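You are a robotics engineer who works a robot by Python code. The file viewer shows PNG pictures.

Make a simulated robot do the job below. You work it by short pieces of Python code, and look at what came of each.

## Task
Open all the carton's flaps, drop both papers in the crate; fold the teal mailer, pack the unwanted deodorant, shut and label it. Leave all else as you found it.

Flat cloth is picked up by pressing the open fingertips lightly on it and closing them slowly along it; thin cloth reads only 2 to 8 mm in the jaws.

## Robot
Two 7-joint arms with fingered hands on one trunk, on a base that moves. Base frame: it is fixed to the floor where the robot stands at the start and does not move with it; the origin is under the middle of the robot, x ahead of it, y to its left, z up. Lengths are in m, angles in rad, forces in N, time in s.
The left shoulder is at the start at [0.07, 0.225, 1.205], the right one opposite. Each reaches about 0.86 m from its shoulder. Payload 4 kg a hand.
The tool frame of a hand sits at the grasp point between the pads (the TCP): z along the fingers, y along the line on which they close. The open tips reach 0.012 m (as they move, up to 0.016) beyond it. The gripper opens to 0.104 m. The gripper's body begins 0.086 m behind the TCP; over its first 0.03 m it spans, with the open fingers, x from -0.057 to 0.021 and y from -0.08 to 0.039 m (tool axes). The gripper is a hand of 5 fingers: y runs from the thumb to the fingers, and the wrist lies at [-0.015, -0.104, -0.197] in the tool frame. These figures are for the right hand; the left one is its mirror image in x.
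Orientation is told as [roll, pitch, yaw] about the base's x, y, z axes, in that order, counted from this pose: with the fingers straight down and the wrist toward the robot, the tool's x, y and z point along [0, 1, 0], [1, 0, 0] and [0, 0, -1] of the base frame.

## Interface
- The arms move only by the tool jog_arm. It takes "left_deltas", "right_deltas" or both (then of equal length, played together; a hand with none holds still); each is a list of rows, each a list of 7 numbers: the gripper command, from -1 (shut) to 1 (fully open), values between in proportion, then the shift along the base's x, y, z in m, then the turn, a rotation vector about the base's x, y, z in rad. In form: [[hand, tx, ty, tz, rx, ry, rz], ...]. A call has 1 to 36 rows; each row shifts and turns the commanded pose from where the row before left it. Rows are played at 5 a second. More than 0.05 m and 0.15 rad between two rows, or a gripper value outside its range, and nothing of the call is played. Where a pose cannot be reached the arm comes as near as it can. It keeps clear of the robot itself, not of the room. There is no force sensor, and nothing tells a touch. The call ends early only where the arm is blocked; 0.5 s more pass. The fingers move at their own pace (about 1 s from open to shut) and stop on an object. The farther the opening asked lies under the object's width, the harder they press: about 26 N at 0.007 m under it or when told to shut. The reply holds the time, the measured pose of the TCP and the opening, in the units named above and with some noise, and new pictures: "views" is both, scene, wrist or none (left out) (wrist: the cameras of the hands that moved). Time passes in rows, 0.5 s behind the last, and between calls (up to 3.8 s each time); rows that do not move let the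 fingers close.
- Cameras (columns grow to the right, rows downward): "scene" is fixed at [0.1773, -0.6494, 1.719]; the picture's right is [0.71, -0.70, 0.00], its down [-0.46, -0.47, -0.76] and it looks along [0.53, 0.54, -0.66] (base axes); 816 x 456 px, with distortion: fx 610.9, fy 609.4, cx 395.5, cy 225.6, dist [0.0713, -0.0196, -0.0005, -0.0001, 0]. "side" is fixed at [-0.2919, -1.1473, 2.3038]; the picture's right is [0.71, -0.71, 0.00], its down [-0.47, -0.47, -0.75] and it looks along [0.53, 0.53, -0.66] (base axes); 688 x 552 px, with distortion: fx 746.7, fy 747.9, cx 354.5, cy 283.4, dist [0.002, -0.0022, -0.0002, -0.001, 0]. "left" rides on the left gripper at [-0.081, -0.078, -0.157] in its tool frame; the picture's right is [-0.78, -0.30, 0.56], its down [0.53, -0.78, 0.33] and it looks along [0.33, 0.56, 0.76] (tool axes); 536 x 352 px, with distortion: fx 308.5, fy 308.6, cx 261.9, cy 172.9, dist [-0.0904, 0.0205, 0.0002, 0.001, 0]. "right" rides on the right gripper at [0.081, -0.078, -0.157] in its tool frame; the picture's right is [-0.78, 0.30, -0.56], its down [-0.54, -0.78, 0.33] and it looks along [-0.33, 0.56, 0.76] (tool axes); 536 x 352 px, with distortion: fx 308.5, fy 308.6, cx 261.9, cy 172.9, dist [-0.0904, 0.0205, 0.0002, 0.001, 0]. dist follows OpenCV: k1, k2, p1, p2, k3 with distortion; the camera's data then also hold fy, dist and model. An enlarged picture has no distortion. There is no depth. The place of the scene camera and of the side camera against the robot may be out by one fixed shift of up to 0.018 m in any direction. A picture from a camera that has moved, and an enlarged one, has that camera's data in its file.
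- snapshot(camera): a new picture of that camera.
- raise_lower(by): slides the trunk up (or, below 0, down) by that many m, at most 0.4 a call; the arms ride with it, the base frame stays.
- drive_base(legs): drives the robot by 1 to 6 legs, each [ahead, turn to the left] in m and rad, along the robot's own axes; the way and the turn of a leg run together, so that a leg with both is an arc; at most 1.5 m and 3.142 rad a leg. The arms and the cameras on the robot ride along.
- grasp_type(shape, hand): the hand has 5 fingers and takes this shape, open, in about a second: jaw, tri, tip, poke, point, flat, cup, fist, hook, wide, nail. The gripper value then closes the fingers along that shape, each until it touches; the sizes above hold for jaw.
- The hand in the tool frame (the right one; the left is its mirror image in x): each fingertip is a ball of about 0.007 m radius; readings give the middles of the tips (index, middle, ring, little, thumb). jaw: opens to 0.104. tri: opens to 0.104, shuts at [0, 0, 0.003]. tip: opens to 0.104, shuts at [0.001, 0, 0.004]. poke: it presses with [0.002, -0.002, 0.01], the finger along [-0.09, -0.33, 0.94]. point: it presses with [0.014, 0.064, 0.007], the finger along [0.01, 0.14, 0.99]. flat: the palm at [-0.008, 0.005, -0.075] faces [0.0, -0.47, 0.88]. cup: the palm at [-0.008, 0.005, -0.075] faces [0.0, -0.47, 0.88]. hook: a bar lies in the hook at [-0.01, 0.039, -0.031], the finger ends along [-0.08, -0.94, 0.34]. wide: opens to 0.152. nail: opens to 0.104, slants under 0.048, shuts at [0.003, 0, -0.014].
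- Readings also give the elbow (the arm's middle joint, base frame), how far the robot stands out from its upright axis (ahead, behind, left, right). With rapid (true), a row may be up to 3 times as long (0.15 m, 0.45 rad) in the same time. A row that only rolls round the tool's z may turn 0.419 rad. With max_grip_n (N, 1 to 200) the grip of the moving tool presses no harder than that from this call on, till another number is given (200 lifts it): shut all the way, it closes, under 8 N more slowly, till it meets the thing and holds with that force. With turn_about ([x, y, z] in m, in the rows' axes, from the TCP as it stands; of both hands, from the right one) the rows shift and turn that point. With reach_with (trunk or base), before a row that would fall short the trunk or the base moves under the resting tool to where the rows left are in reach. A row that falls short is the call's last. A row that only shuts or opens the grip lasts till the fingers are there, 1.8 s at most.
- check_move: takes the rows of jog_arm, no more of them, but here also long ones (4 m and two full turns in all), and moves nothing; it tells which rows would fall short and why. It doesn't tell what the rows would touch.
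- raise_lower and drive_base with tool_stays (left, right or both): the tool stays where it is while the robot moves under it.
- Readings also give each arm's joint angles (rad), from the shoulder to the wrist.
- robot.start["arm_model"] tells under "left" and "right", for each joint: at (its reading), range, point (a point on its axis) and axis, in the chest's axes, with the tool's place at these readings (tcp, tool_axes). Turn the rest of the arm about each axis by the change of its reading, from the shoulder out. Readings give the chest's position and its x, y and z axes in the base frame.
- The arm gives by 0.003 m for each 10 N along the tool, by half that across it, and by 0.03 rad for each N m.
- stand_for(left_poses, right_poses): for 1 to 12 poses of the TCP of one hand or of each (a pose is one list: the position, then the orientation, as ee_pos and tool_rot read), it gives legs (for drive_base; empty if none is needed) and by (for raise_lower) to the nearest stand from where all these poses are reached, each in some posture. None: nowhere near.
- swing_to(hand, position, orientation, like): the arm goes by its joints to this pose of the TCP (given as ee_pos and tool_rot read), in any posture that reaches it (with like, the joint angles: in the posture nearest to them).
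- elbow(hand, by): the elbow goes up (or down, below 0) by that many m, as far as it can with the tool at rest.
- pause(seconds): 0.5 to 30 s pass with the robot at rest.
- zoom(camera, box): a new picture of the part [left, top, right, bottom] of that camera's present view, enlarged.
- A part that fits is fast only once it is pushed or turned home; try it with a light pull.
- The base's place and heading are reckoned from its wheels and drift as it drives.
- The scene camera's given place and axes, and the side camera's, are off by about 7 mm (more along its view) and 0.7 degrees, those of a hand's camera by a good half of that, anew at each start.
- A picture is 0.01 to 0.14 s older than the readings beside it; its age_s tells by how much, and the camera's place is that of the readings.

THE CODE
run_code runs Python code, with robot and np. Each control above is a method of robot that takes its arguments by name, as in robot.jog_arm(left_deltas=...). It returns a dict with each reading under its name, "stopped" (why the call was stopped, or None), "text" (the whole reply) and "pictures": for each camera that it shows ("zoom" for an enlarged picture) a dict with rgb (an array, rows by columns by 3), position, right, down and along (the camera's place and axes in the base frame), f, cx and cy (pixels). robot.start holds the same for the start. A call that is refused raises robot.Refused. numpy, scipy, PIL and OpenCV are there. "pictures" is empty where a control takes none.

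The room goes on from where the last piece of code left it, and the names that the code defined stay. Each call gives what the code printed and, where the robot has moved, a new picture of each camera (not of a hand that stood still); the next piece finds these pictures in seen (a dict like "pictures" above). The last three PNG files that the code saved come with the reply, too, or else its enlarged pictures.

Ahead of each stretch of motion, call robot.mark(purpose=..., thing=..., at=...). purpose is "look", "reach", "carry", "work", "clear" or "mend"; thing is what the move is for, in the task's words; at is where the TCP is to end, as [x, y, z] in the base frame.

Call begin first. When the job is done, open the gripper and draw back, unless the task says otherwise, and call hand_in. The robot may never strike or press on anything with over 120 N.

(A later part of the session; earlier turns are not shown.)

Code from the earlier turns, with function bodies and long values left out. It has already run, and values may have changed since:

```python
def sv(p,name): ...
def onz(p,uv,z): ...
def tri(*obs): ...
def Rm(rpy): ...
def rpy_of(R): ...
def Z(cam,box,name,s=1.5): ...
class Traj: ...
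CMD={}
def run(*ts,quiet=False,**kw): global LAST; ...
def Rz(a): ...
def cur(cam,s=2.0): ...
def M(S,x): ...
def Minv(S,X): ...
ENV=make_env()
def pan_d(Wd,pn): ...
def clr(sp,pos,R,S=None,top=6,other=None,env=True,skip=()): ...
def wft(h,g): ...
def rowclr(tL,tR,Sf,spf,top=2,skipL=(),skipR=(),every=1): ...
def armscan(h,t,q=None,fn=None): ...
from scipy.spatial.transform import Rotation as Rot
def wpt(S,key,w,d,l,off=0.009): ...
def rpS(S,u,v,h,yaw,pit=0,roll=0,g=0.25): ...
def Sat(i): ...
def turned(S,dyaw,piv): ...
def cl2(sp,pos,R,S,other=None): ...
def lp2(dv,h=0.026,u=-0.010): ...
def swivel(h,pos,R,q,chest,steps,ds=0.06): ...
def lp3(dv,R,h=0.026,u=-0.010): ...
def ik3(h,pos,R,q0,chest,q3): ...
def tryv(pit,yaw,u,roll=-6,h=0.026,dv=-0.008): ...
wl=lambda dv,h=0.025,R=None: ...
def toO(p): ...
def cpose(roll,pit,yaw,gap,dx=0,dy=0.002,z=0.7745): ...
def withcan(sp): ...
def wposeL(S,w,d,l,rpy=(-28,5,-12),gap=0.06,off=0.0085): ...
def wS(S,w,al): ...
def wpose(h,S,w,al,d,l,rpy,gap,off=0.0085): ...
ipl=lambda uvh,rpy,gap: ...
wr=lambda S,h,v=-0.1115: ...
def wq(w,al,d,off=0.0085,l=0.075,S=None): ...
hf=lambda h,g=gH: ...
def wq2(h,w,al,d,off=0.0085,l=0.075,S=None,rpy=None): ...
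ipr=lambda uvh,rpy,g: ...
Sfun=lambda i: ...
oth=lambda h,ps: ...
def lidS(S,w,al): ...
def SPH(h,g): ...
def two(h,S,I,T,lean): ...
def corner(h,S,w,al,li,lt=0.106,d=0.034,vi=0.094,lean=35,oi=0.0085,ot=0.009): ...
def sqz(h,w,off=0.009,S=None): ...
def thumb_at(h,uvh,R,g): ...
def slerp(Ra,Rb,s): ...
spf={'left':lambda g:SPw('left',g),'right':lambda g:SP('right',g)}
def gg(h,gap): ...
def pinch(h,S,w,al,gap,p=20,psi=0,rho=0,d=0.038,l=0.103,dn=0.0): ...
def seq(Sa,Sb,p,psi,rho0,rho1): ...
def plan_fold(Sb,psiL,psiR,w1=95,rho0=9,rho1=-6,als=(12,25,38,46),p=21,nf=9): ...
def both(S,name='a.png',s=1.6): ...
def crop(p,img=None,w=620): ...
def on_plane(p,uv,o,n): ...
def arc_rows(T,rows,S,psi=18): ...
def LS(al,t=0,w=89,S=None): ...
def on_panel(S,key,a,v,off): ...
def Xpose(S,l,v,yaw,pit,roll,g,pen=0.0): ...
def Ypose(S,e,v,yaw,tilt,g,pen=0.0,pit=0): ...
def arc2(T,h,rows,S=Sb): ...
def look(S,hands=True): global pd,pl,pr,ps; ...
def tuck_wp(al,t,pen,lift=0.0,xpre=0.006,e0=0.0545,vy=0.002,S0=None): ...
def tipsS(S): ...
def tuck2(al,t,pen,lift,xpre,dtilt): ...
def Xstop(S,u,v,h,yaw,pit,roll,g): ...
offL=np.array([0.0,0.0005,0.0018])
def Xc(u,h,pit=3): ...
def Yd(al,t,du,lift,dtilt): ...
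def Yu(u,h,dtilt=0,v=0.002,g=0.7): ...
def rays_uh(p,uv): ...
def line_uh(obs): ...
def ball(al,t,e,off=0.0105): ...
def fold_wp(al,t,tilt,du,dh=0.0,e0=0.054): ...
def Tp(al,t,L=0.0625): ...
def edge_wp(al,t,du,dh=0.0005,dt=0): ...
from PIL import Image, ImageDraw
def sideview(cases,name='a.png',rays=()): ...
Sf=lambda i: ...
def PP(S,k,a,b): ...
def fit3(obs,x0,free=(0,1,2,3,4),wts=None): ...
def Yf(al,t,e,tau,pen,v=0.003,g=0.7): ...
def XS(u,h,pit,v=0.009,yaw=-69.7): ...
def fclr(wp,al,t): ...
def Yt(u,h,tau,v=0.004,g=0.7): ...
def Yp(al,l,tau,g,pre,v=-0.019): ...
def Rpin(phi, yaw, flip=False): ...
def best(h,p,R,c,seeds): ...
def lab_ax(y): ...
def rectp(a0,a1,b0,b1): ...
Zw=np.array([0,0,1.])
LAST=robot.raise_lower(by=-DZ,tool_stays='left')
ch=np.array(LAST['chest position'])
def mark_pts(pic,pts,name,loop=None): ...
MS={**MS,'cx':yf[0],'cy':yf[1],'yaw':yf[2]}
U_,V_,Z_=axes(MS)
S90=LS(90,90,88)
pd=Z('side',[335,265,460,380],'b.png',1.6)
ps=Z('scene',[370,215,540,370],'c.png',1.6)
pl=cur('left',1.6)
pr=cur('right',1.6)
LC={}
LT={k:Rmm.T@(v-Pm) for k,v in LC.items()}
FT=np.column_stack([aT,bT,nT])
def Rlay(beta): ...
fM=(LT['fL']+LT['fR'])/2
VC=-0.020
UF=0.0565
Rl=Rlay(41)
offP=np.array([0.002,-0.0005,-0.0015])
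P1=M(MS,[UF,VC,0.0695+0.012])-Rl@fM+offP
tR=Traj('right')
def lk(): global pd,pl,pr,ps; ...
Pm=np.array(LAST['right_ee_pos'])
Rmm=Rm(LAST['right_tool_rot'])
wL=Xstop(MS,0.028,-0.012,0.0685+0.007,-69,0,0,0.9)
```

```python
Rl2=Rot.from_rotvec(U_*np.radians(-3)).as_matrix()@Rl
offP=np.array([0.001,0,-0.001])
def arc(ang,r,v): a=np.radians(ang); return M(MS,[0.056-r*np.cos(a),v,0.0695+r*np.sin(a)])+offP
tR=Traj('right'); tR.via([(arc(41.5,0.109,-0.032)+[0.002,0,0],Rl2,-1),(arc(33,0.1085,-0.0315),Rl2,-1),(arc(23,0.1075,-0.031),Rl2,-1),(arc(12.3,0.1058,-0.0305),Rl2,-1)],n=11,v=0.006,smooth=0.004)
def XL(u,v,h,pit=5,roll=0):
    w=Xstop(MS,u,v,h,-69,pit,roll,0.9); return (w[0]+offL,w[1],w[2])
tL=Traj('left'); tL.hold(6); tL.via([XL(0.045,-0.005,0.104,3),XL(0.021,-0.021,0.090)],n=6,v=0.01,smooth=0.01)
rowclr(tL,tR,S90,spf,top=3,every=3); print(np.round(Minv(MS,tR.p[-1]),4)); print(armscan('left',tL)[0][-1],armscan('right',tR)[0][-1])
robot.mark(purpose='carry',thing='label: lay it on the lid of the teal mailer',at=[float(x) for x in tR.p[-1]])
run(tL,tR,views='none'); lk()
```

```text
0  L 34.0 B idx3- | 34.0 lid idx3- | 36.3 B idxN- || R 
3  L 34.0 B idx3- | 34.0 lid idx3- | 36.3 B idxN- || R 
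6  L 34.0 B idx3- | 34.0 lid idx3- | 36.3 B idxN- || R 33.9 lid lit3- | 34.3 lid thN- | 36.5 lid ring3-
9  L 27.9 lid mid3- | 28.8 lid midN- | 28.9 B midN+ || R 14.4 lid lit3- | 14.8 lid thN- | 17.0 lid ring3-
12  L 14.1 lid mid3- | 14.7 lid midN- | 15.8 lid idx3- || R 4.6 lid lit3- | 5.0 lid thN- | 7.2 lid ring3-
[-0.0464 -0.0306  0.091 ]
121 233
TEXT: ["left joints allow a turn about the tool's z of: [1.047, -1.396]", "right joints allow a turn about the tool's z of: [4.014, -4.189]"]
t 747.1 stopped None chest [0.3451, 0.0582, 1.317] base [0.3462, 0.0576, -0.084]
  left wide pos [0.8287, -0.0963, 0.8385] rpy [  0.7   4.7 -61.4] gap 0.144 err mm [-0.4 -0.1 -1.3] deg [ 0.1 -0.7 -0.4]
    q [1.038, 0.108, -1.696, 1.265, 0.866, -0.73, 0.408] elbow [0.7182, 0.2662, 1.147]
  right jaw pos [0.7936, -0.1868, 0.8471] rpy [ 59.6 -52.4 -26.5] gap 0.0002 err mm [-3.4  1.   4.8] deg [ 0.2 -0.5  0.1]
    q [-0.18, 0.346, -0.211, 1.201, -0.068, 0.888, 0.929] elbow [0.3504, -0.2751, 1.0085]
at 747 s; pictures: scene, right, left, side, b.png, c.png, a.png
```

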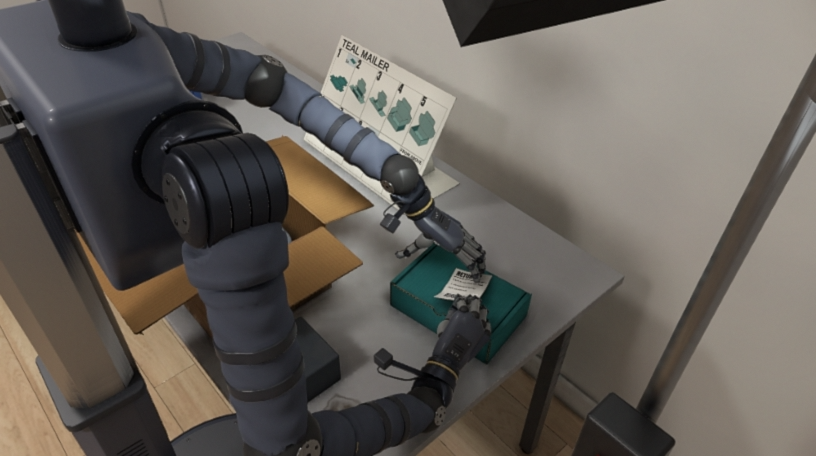

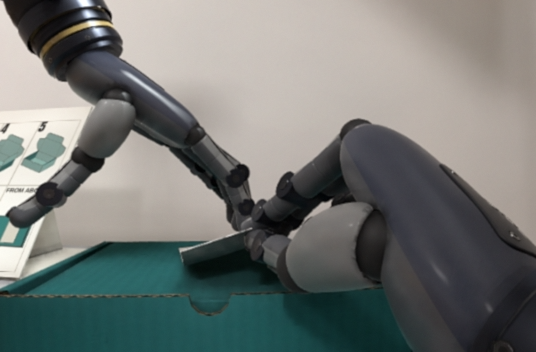

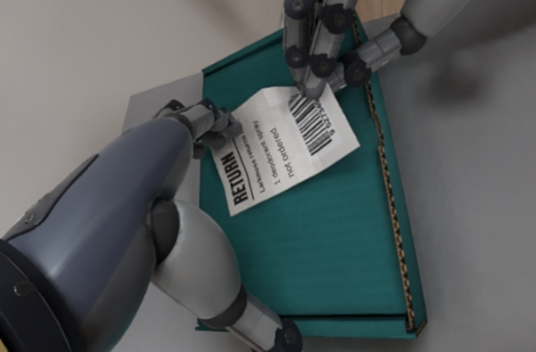

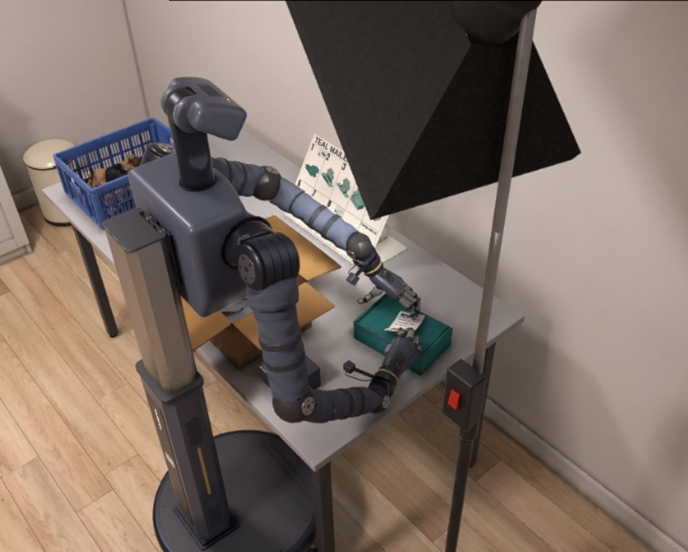

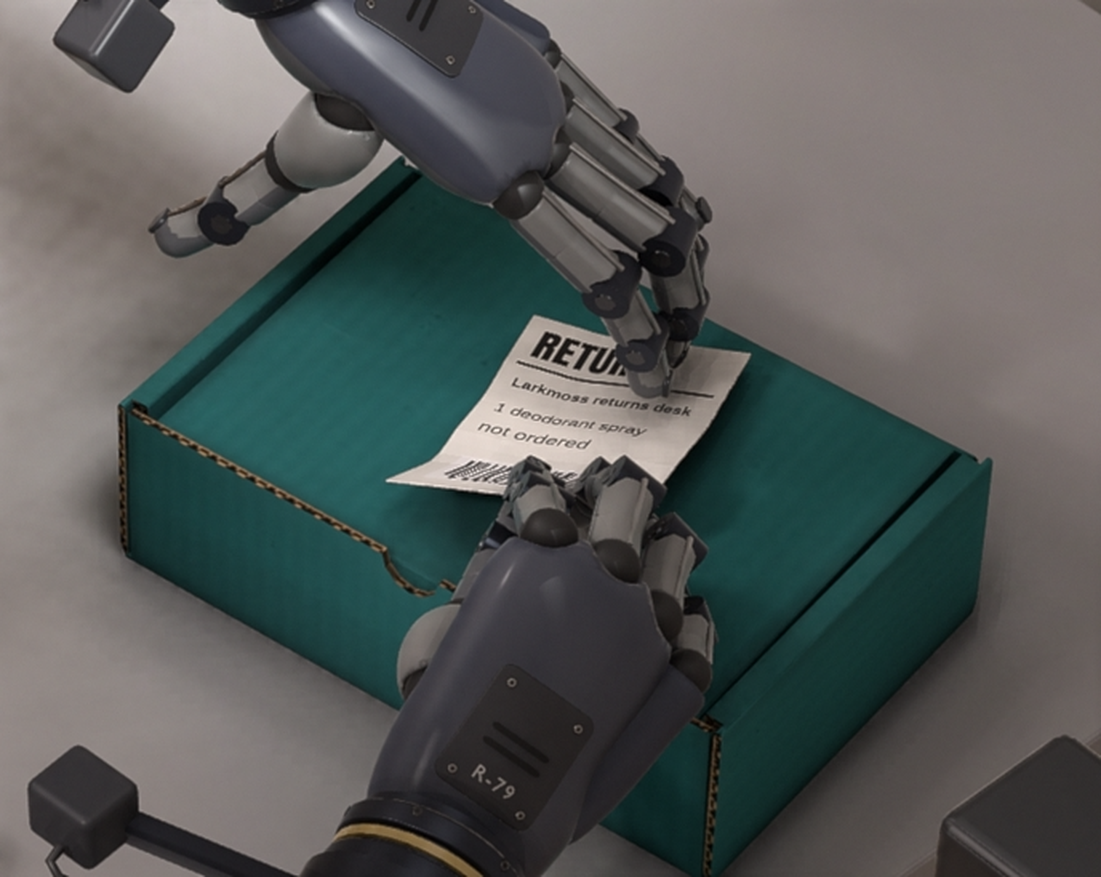

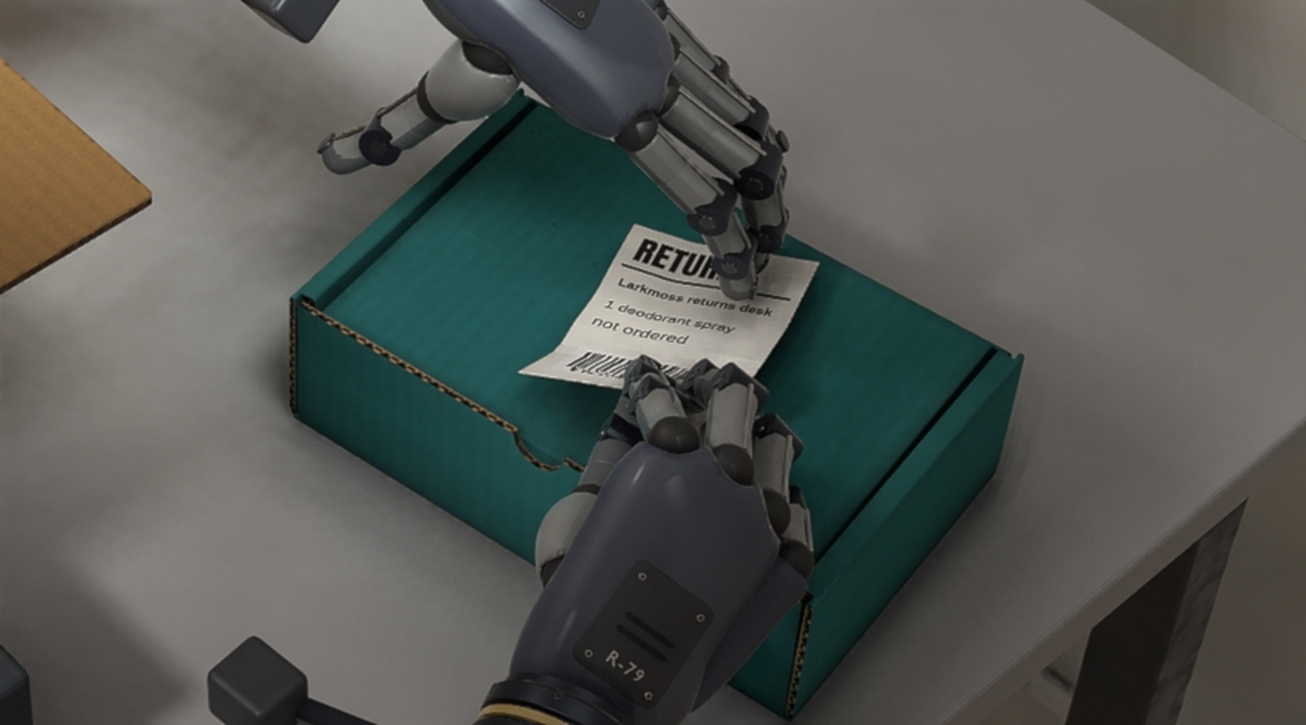

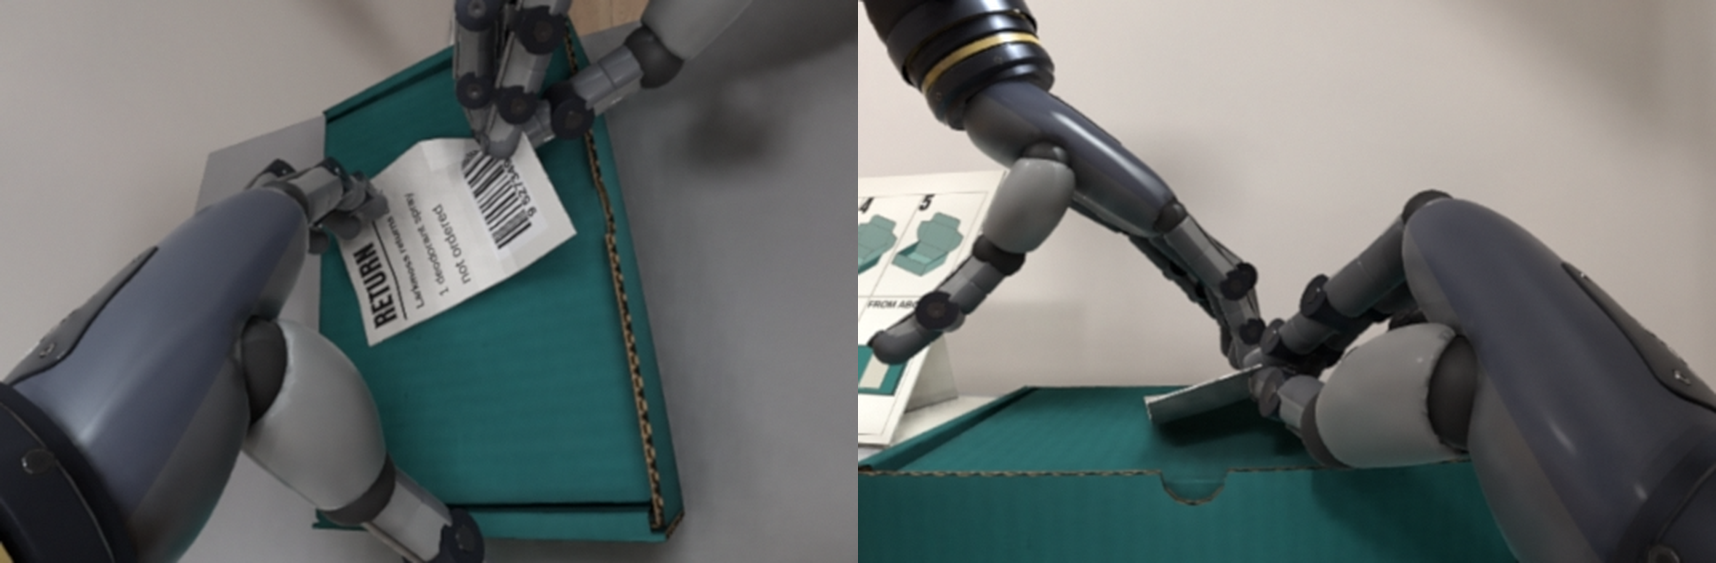

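```python
Pm=np.array(LAST['right_ee_pos']); Rmm=Rm(LAST['right_tool_rot'])
for nm,o in (('nL',((pd,(386,481)),(ps,(518,374)),(pr,(1146-858,398)),(pl,(576,236)))),('h1L',((pd,(432,458)),(ps,(557,350)),(pr,(1153-858,424)),(pl,(522,268)))),('fL',((pd,(534,316)),(ps,(634,225)),(pl,(370,345)))),('fR',((pd,(751,353)),(ps,(818,262))))):
    X,e=tri(*o); LC[nm]=X; print(nm,'uvh',np.round(Minv(MS,X),4),e)
print('tcp',np.round(Minv(MS,Pm),4),LAST['right_fingertips'])
print([np.round(Minv(MS,Pm+Rmm@np.array(f)),4).tolist() for f in LAST['right_fingertips']])
print(clr(spf['right'](-1),Pm,Rmm,S90,top=6))
p3=Z('right',[160,200,340,310],'a.png',2.4)
p4=Z('left',[190,40,400,230],'b.png',2.4)
p5=Z('scene',[425,255,510,340],'c.png',2.0)
```

```text
nL uvh [-0.0667  0.0173  0.0893] [0.0006, 0.0006, 0.0017, 0.0008]
h1L uvh [-0.0391  0.0193  0.0748] [0.0012, 0.0014, 0.0026, 0.002]
fL uvh [0.0393 0.0356 0.0699] [0.0002, 0.0004, 0.0004]
fR uvh [ 0.0609 -0.0343  0.0777] [0.0003, 0.0003]
tcp [-0.0496 -0.0291  0.0958] [[0.0056, 0.002, 0.0033], [-0.0107, 0.0044, 0.0044], [-0.0276, 0.0031, -0.0012], [-0.0416, 0.0026, -0.0122], [0.001, -0.0027, 0.0024]]
[[-0.0474, -0.0237, 0.0993], [-0.0408, -0.0371, 0.0923], [-0.0414, -0.053, 0.0841], [-0.0467, -0.0694, 0.0797], [-0.0493, -0.0262, 0.0934]]
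9.4 lid lit3- | 9.8 lid thN- | 12.0 lid ring3- | 12.1 lid th3- | 12.4 lid th2- | 12.4 tuck th2-
at 747 s; pictures: a.png, b.png, c.png
```

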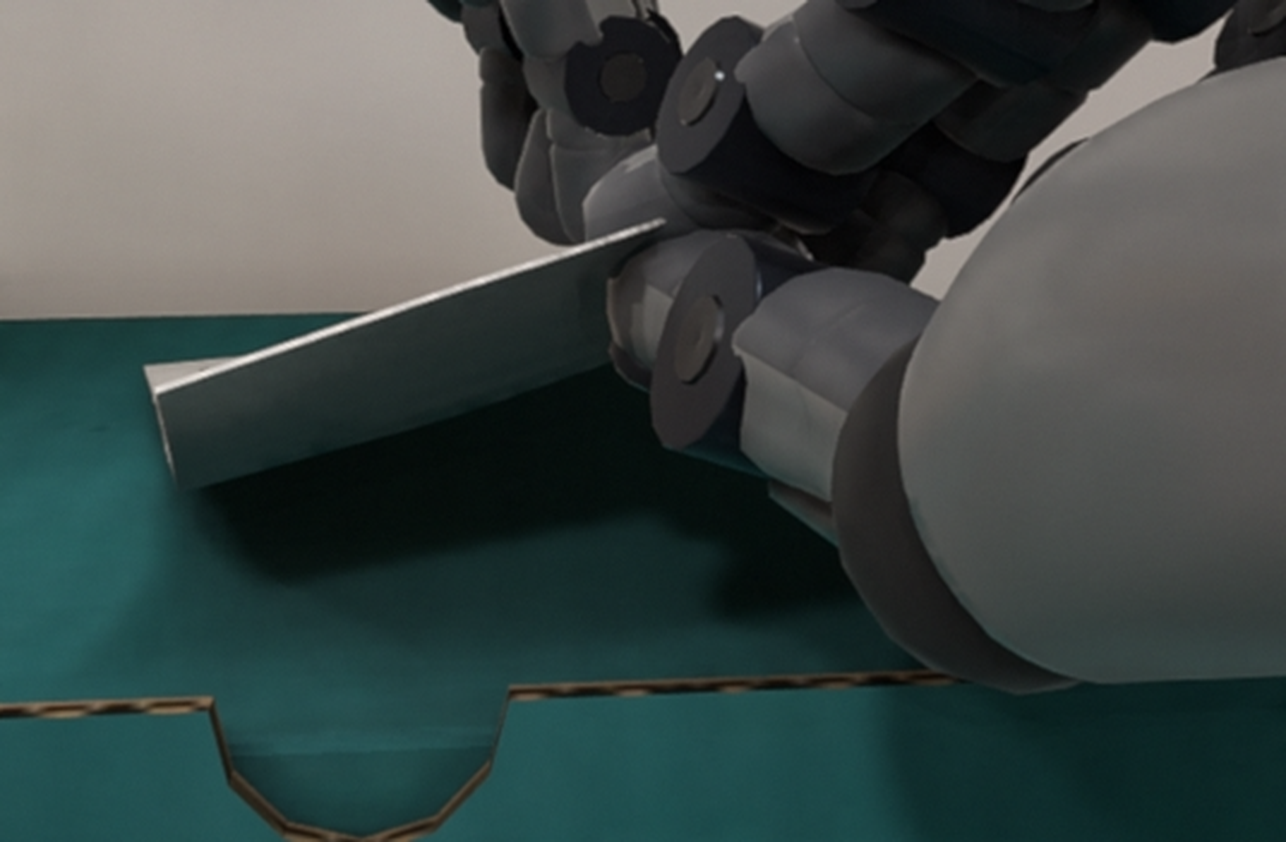

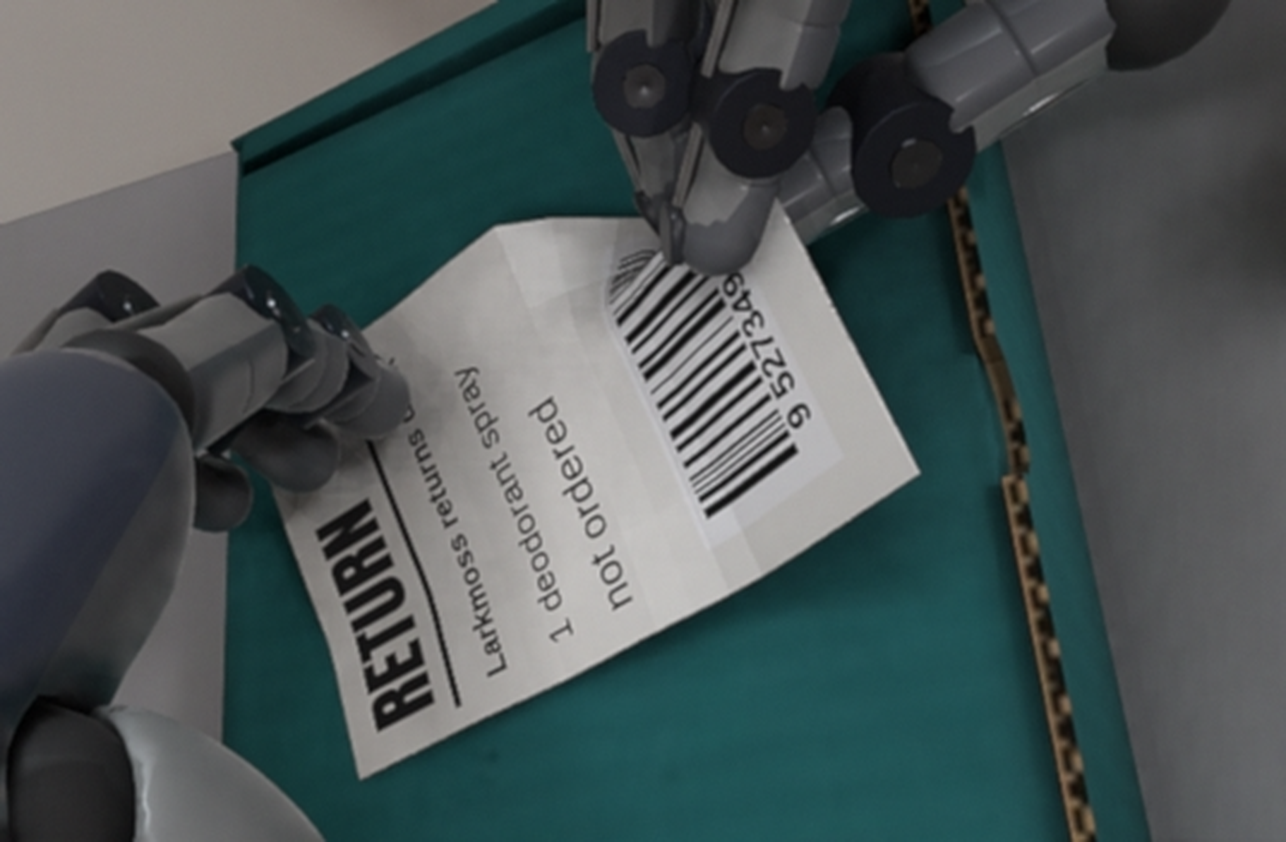

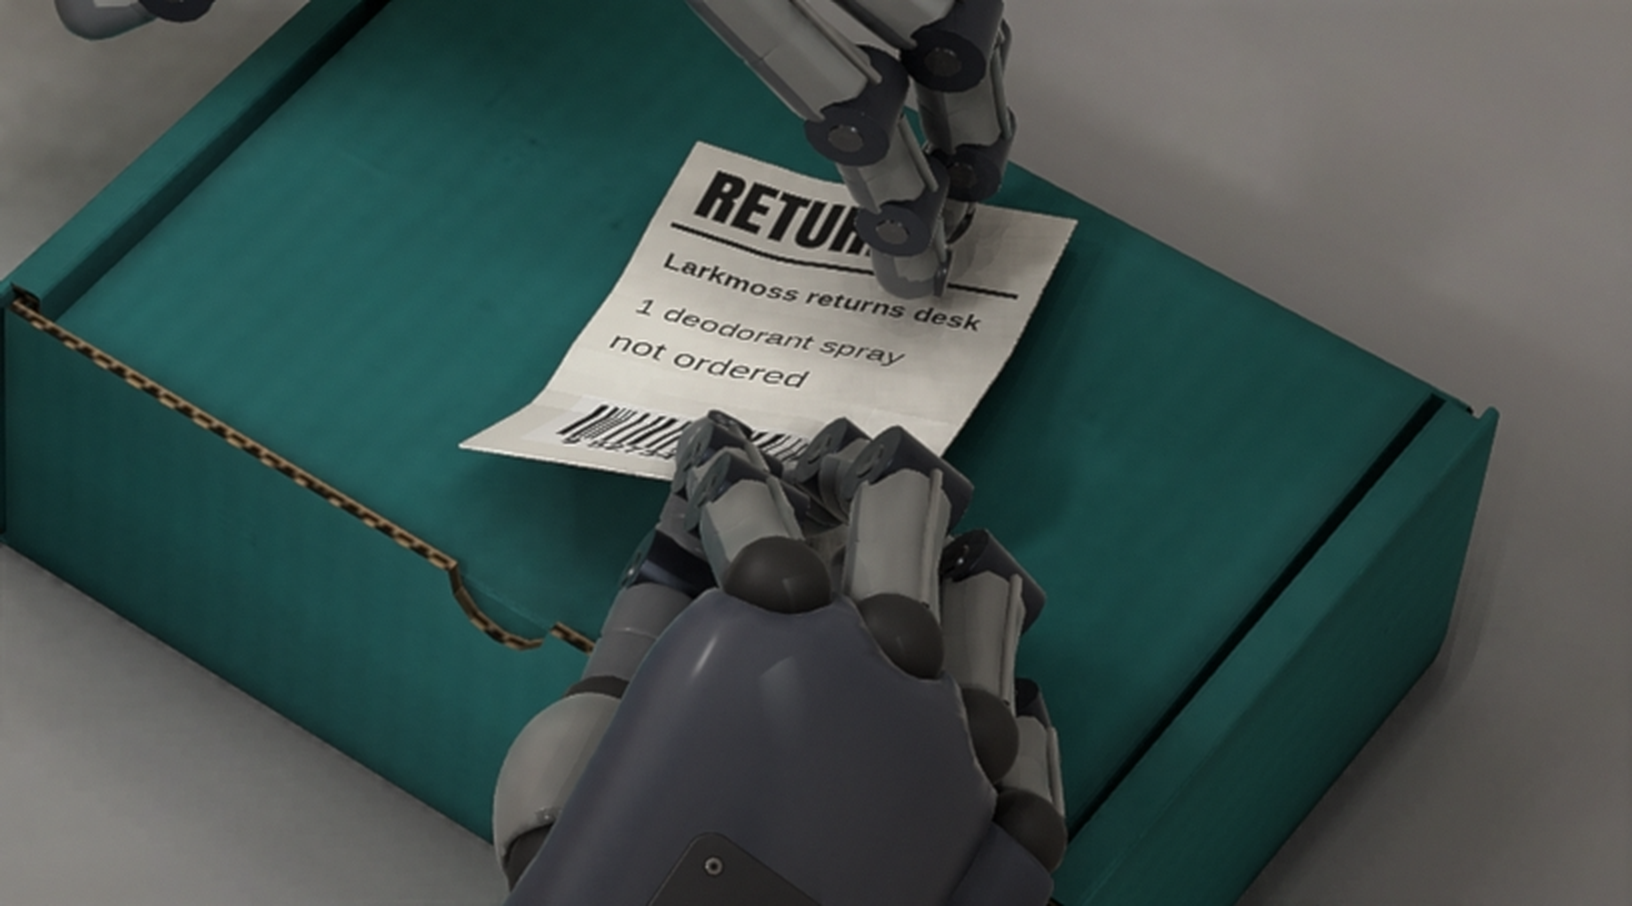

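```python
p0,Rr0,_=CMD['right']; Rn=Rz(np.radians(-13.5))@Rr0
tR=Traj('right'); tR.via([(p0+U_*0.003+V_*0.001+Zw*0.002,Rn,-1)],n=6)
rowclr(None,tR,S90,spf,top=6,every=3)
Cc,rr,nn=spf['right'](-1); print('cam',np.round(tR.p[-1]+Rn@[0.081,-0.078,-0.157],3),'wrist',np.round(tR.p[-1]+Rn@[-0.015,-0.104,-0.197],3))
print(armscan('right',tR))
Wd=tR.p[-1]+Cc@Rn.T; print({k:round(float((pan_d(Wd,ENV[k])[0]-rr).min()),3) for k in('disp','dispB','dispR')})
```

```text
0  || R 4.6 lid lit3- | 5.0 lid thN- | 7.2 lid ring3- | 7.3 lid th3- | 7.8 lid th2- | 8.0 tuck th2+
3  || R 5.6 lid lit3- | 6.0 lid thN- | 8.2 lid ring3- | 8.3 lid th3- | 8.8 lid th2- | 9.4 tuck th2+
6  || R 6.6 lid lit3- | 7.0 lid thN- | 9.2 lid ring3- | 9.3 lid th3- | 9.8 lid th2- | 10.8 tuck th2+
cam [ 0.612 -0.152  0.875] wrist [ 0.584 -0.237  0.817]
([233, 238, 248, 258, 268, 279, 283], array([-0.2461,  0.1687, -0.0813,  1.2675, -0.0224,  0.7939,  0.737 ]))
{'disp': 0.052, 'dispB': 0.052, 'dispR': 0.052}
at 747 s; pictures: none, as the robot has not moved
```

```python
robot.mark(purpose='carry',thing='label: square it on the lid of the teal mailer',at=[float(x) for x in tR.p[-1]])
run(tR,views='none')
TGT=[M(MS,[a,b,0.069]) for a,b in((-0.057,0.018),(-0.057,-0.058),(0.057,-0.058),(0.057,0.018))]
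def lk2():
    global p3,p4,p5,p6
    p4=Z('left',[190,40,400,240],None,2.0); p5=Z('scene',[415,255,520,340],None,1.6); p6=Z('side',[370,295,440,350],None,1.4); p3=Z('right',[150,200,340,320],None,1.8)
    mark_pts(p4,[],'a.png',TGT); mark_pts(p5,[],'b.png',TGT); sv(p3,'c.png')
lk2(); print(LAST['right_fingertips'])
```

```text
TEXT: ["right joints allow a turn about the tool's z of: [0.873, -3.84]"]
t 748.7 stopped None chest [0.3456, 0.0582, 1.317] base [0.3462, 0.0576, -0.084]
  right jaw pos [0.7978, -0.1854, 0.8467] rpy [ 59.8 -52.5 -40.2] gap 0.0002 err mm [-2.   1.   2.4] deg [ 0.1 -0.6  0.1]
    q [-0.255, 0.166, -0.08, 1.281, -0.019, 0.798, 0.733] elbow [0.3283, -0.2178, 0.9958]
[[0.0066, 0.0001, 0.0043], [-0.0116, 0.0038, 0.0042], [-0.0276, 0.0031, -0.0012], [-0.0416, 0.0026, -0.0122], [0.0004, -0.0037, 0.0024]]
at 749 s; pictures: scene, right, side, a.png, b.png, c.png
```

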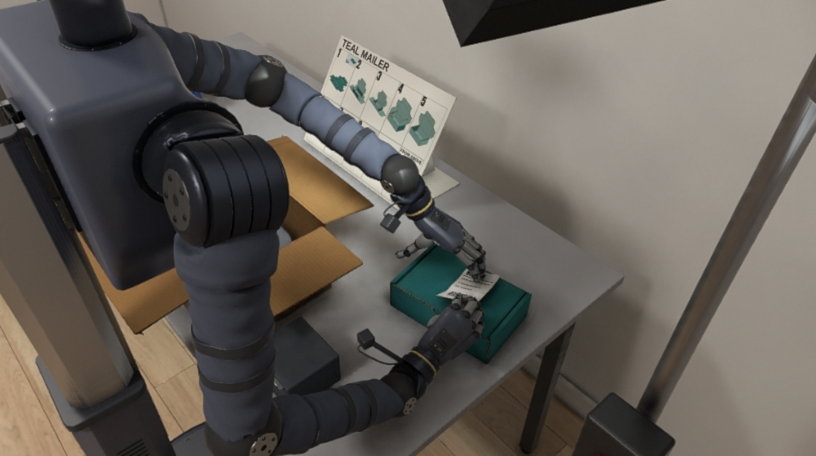

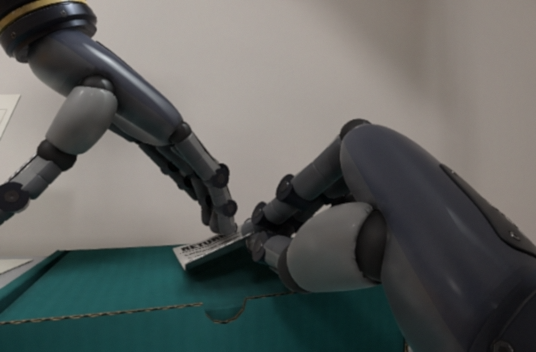

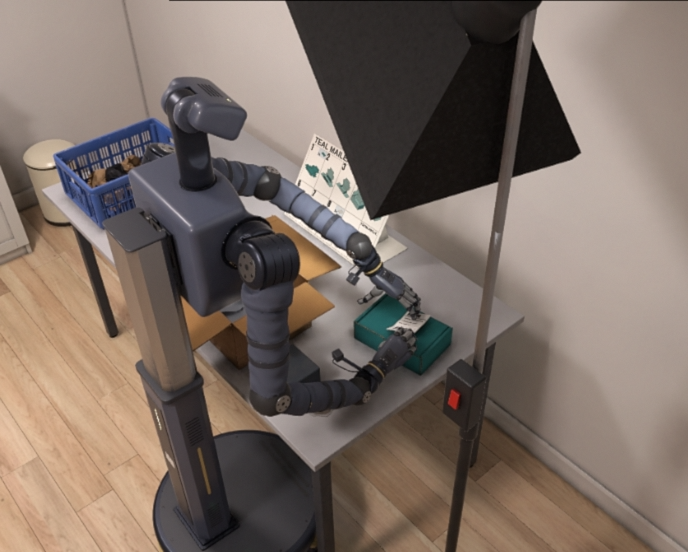

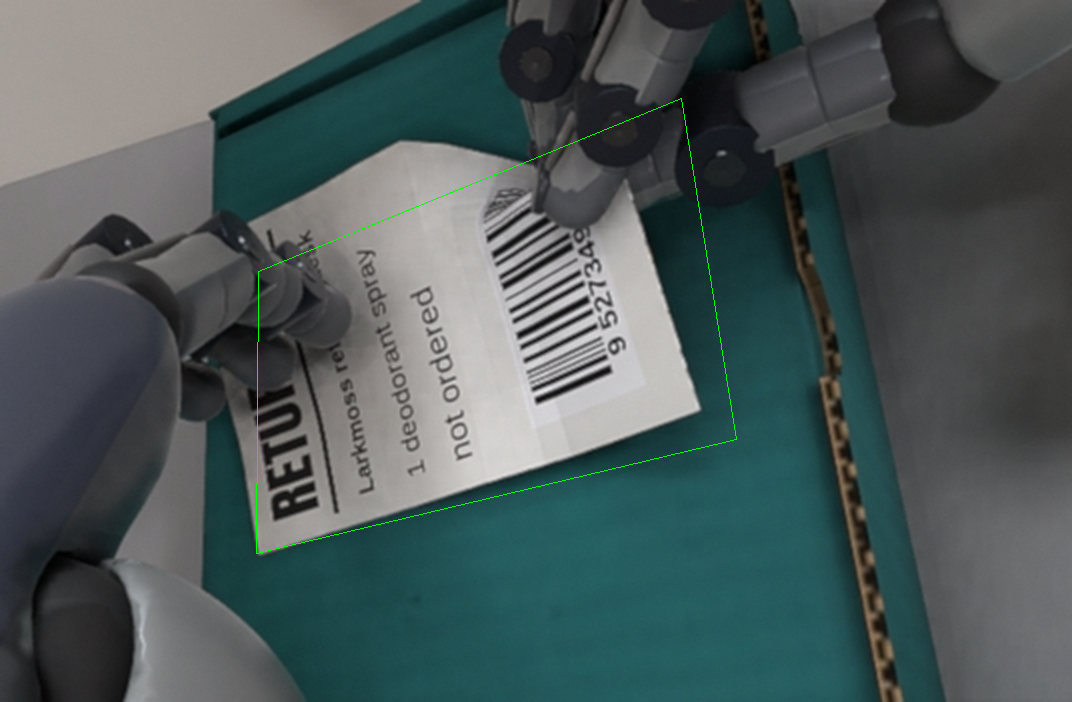

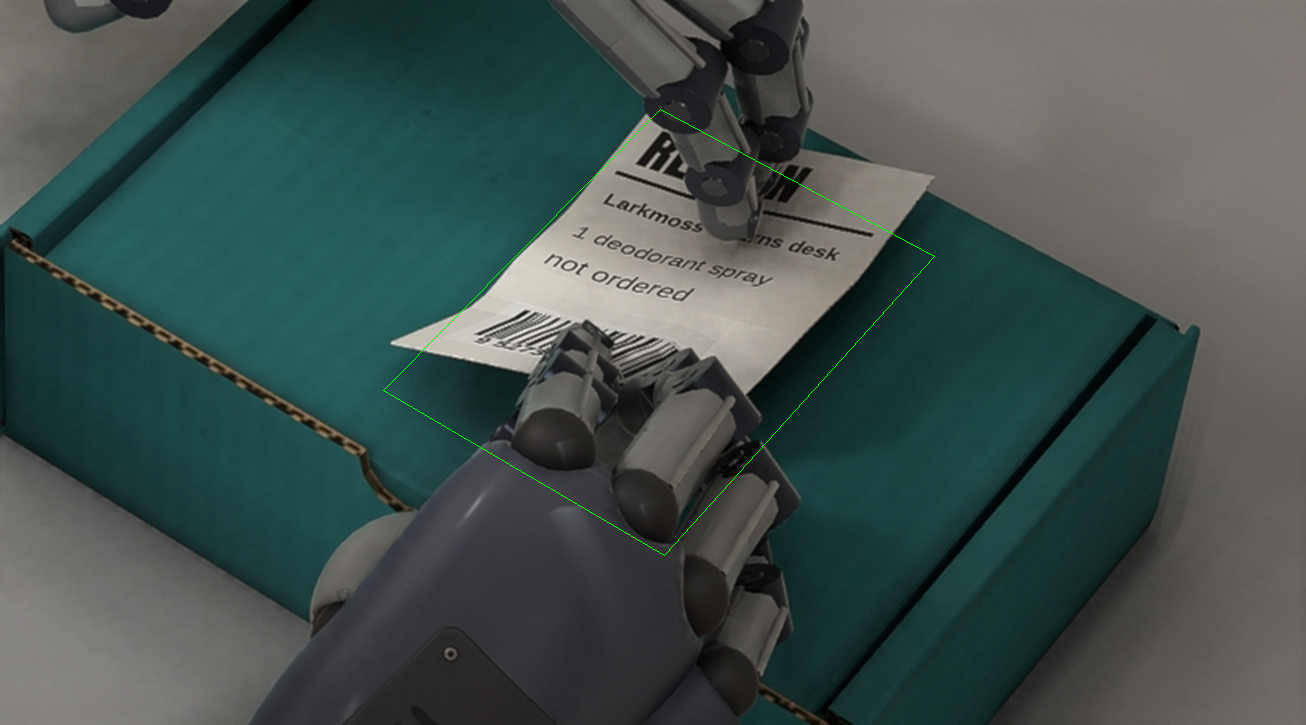

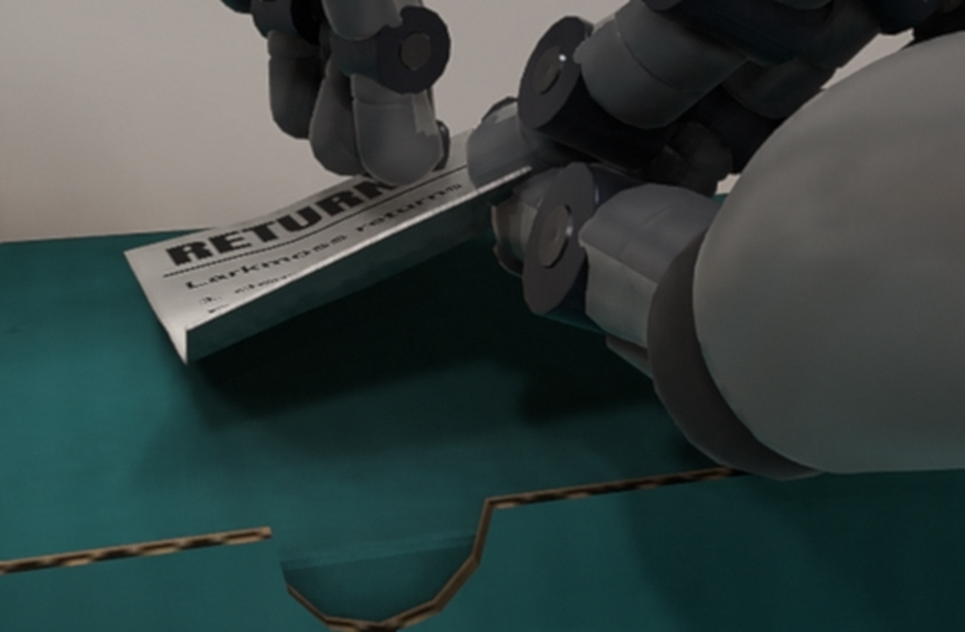

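```python
for nm,o in (('nL',((p4,(700,409)),(p5,(391,343)),(p3,(187,332)))),('h1L',((p4,(570,452)),(p5,(460,313)),(p3,(187,364)))),('fL',((p4,(258,555)),(p3,(124,250))))):
    X,e=tri(*o); LC[nm]=X; print(nm,'uvh',np.round(Minv(MS,X),4),e)
sv(p6,'a.png')
for hh in (0.075,0.085,0.095): print(hh,np.round(Minv(MS,onz(p5,(935,177),0.7513+hh)),4))
Pl=np.array(LAST['left_ee_pos']); Rll=Rm(LAST['left_tool_rot']); print([np.round(Minv(MS,Pl+Rll@np.array(f)),4).tolist() for f in LAST['left_fingertips']])
```

```text
nL uvh [-0.0547  0.0177  0.0813] [0.0021, 0.0014, 0.0019]
h1L uvh [-0.0267  0.0158  0.0699] [0.0031, 0.0019, 0.0018]
fL uvh [0.0584 0.0194 0.066 ] [0.0019, 0.0019]
0.075 [ 0.0737 -0.0471  0.075 ]
0.085 [ 0.0647 -0.0511  0.085 ]
0.095 [ 0.0558 -0.055   0.095 ]
[[0.0197, -0.0204, 0.0916], [0.0365, -0.0159, 0.0913], [0.052, -0.0099, 0.0942], [0.0672, -0.0016, 0.1171], [-0.0308, 0.1292, 0.1045]]
at 749 s; pictures: a.png
```

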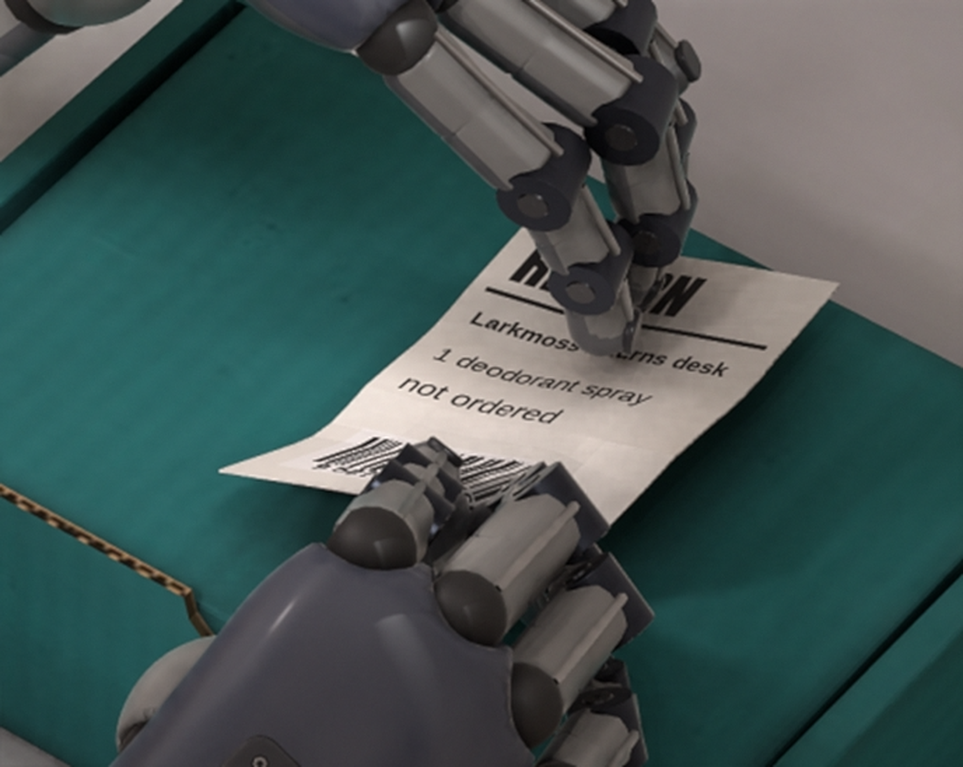

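```python
tL=Traj('left'); tL.via([XL(0.021,-0.0225,0.0695)],n=6)
p0,Rr0,_=CMD['right']; tR=Traj('right'); tR.via([(p0-Zw*0.005-V_*0.001,Rr0,-1)],n=4)
robot.mark(purpose='work',thing='label: press it onto the lid',at=[float(x) for x in tL.p[-1]])
run(tL,tR,views='none'); lk2()
Pl=np.array(LAST['left_ee_pos']); Rll=Rm(LAST['left_tool_rot']); print([np.round(Minv(MS,Pl+Rll@np.array(f)),4).tolist() for f in LAST['left_fingertips']])
```

```text
TEXT: ["left joints allow a turn about the tool's z of: [1.047, -1.222]", "right joints allow a turn about the tool's z of: [0.873, -3.84]"]
t 750.0 stopped None chest [0.3447, 0.0584, 1.3173] base [0.3462, 0.0576, -0.084]
  left wide pos [0.8286, -0.1001, 0.8234] rpy [  0.7   3.7 -61.5] gap 0.1449 err mm [-0.7 -2.4  4.1] deg [-0.8 -1.2 -0.5]
    q [1.007, 0.093, -1.698, 1.218, 0.843, -0.682, 0.396] elbow [0.7142, 0.2629, 1.1376]
  right jaw pos [0.7964, -0.1866, 0.844] rpy [ 60.2 -52.7 -40.7] gap 0.0002 err mm [-3.6  0.8  4.7] deg [ 0.1 -0.9 -0.2]
    q [-0.248, 0.164, -0.08, 1.26, -0.017, 0.815, 0.731] elbow [0.3331, -0.2204, 0.9964]
[[0.0187, -0.024, 0.0779], [0.0347, -0.02, 0.0772], [0.051, -0.0136, 0.0806], [0.066, -0.0049, 0.1035], [-0.0316, 0.1259, 0.088]]
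at 750 s; pictures: scene, left, side, a.png, b.png, c.png
```

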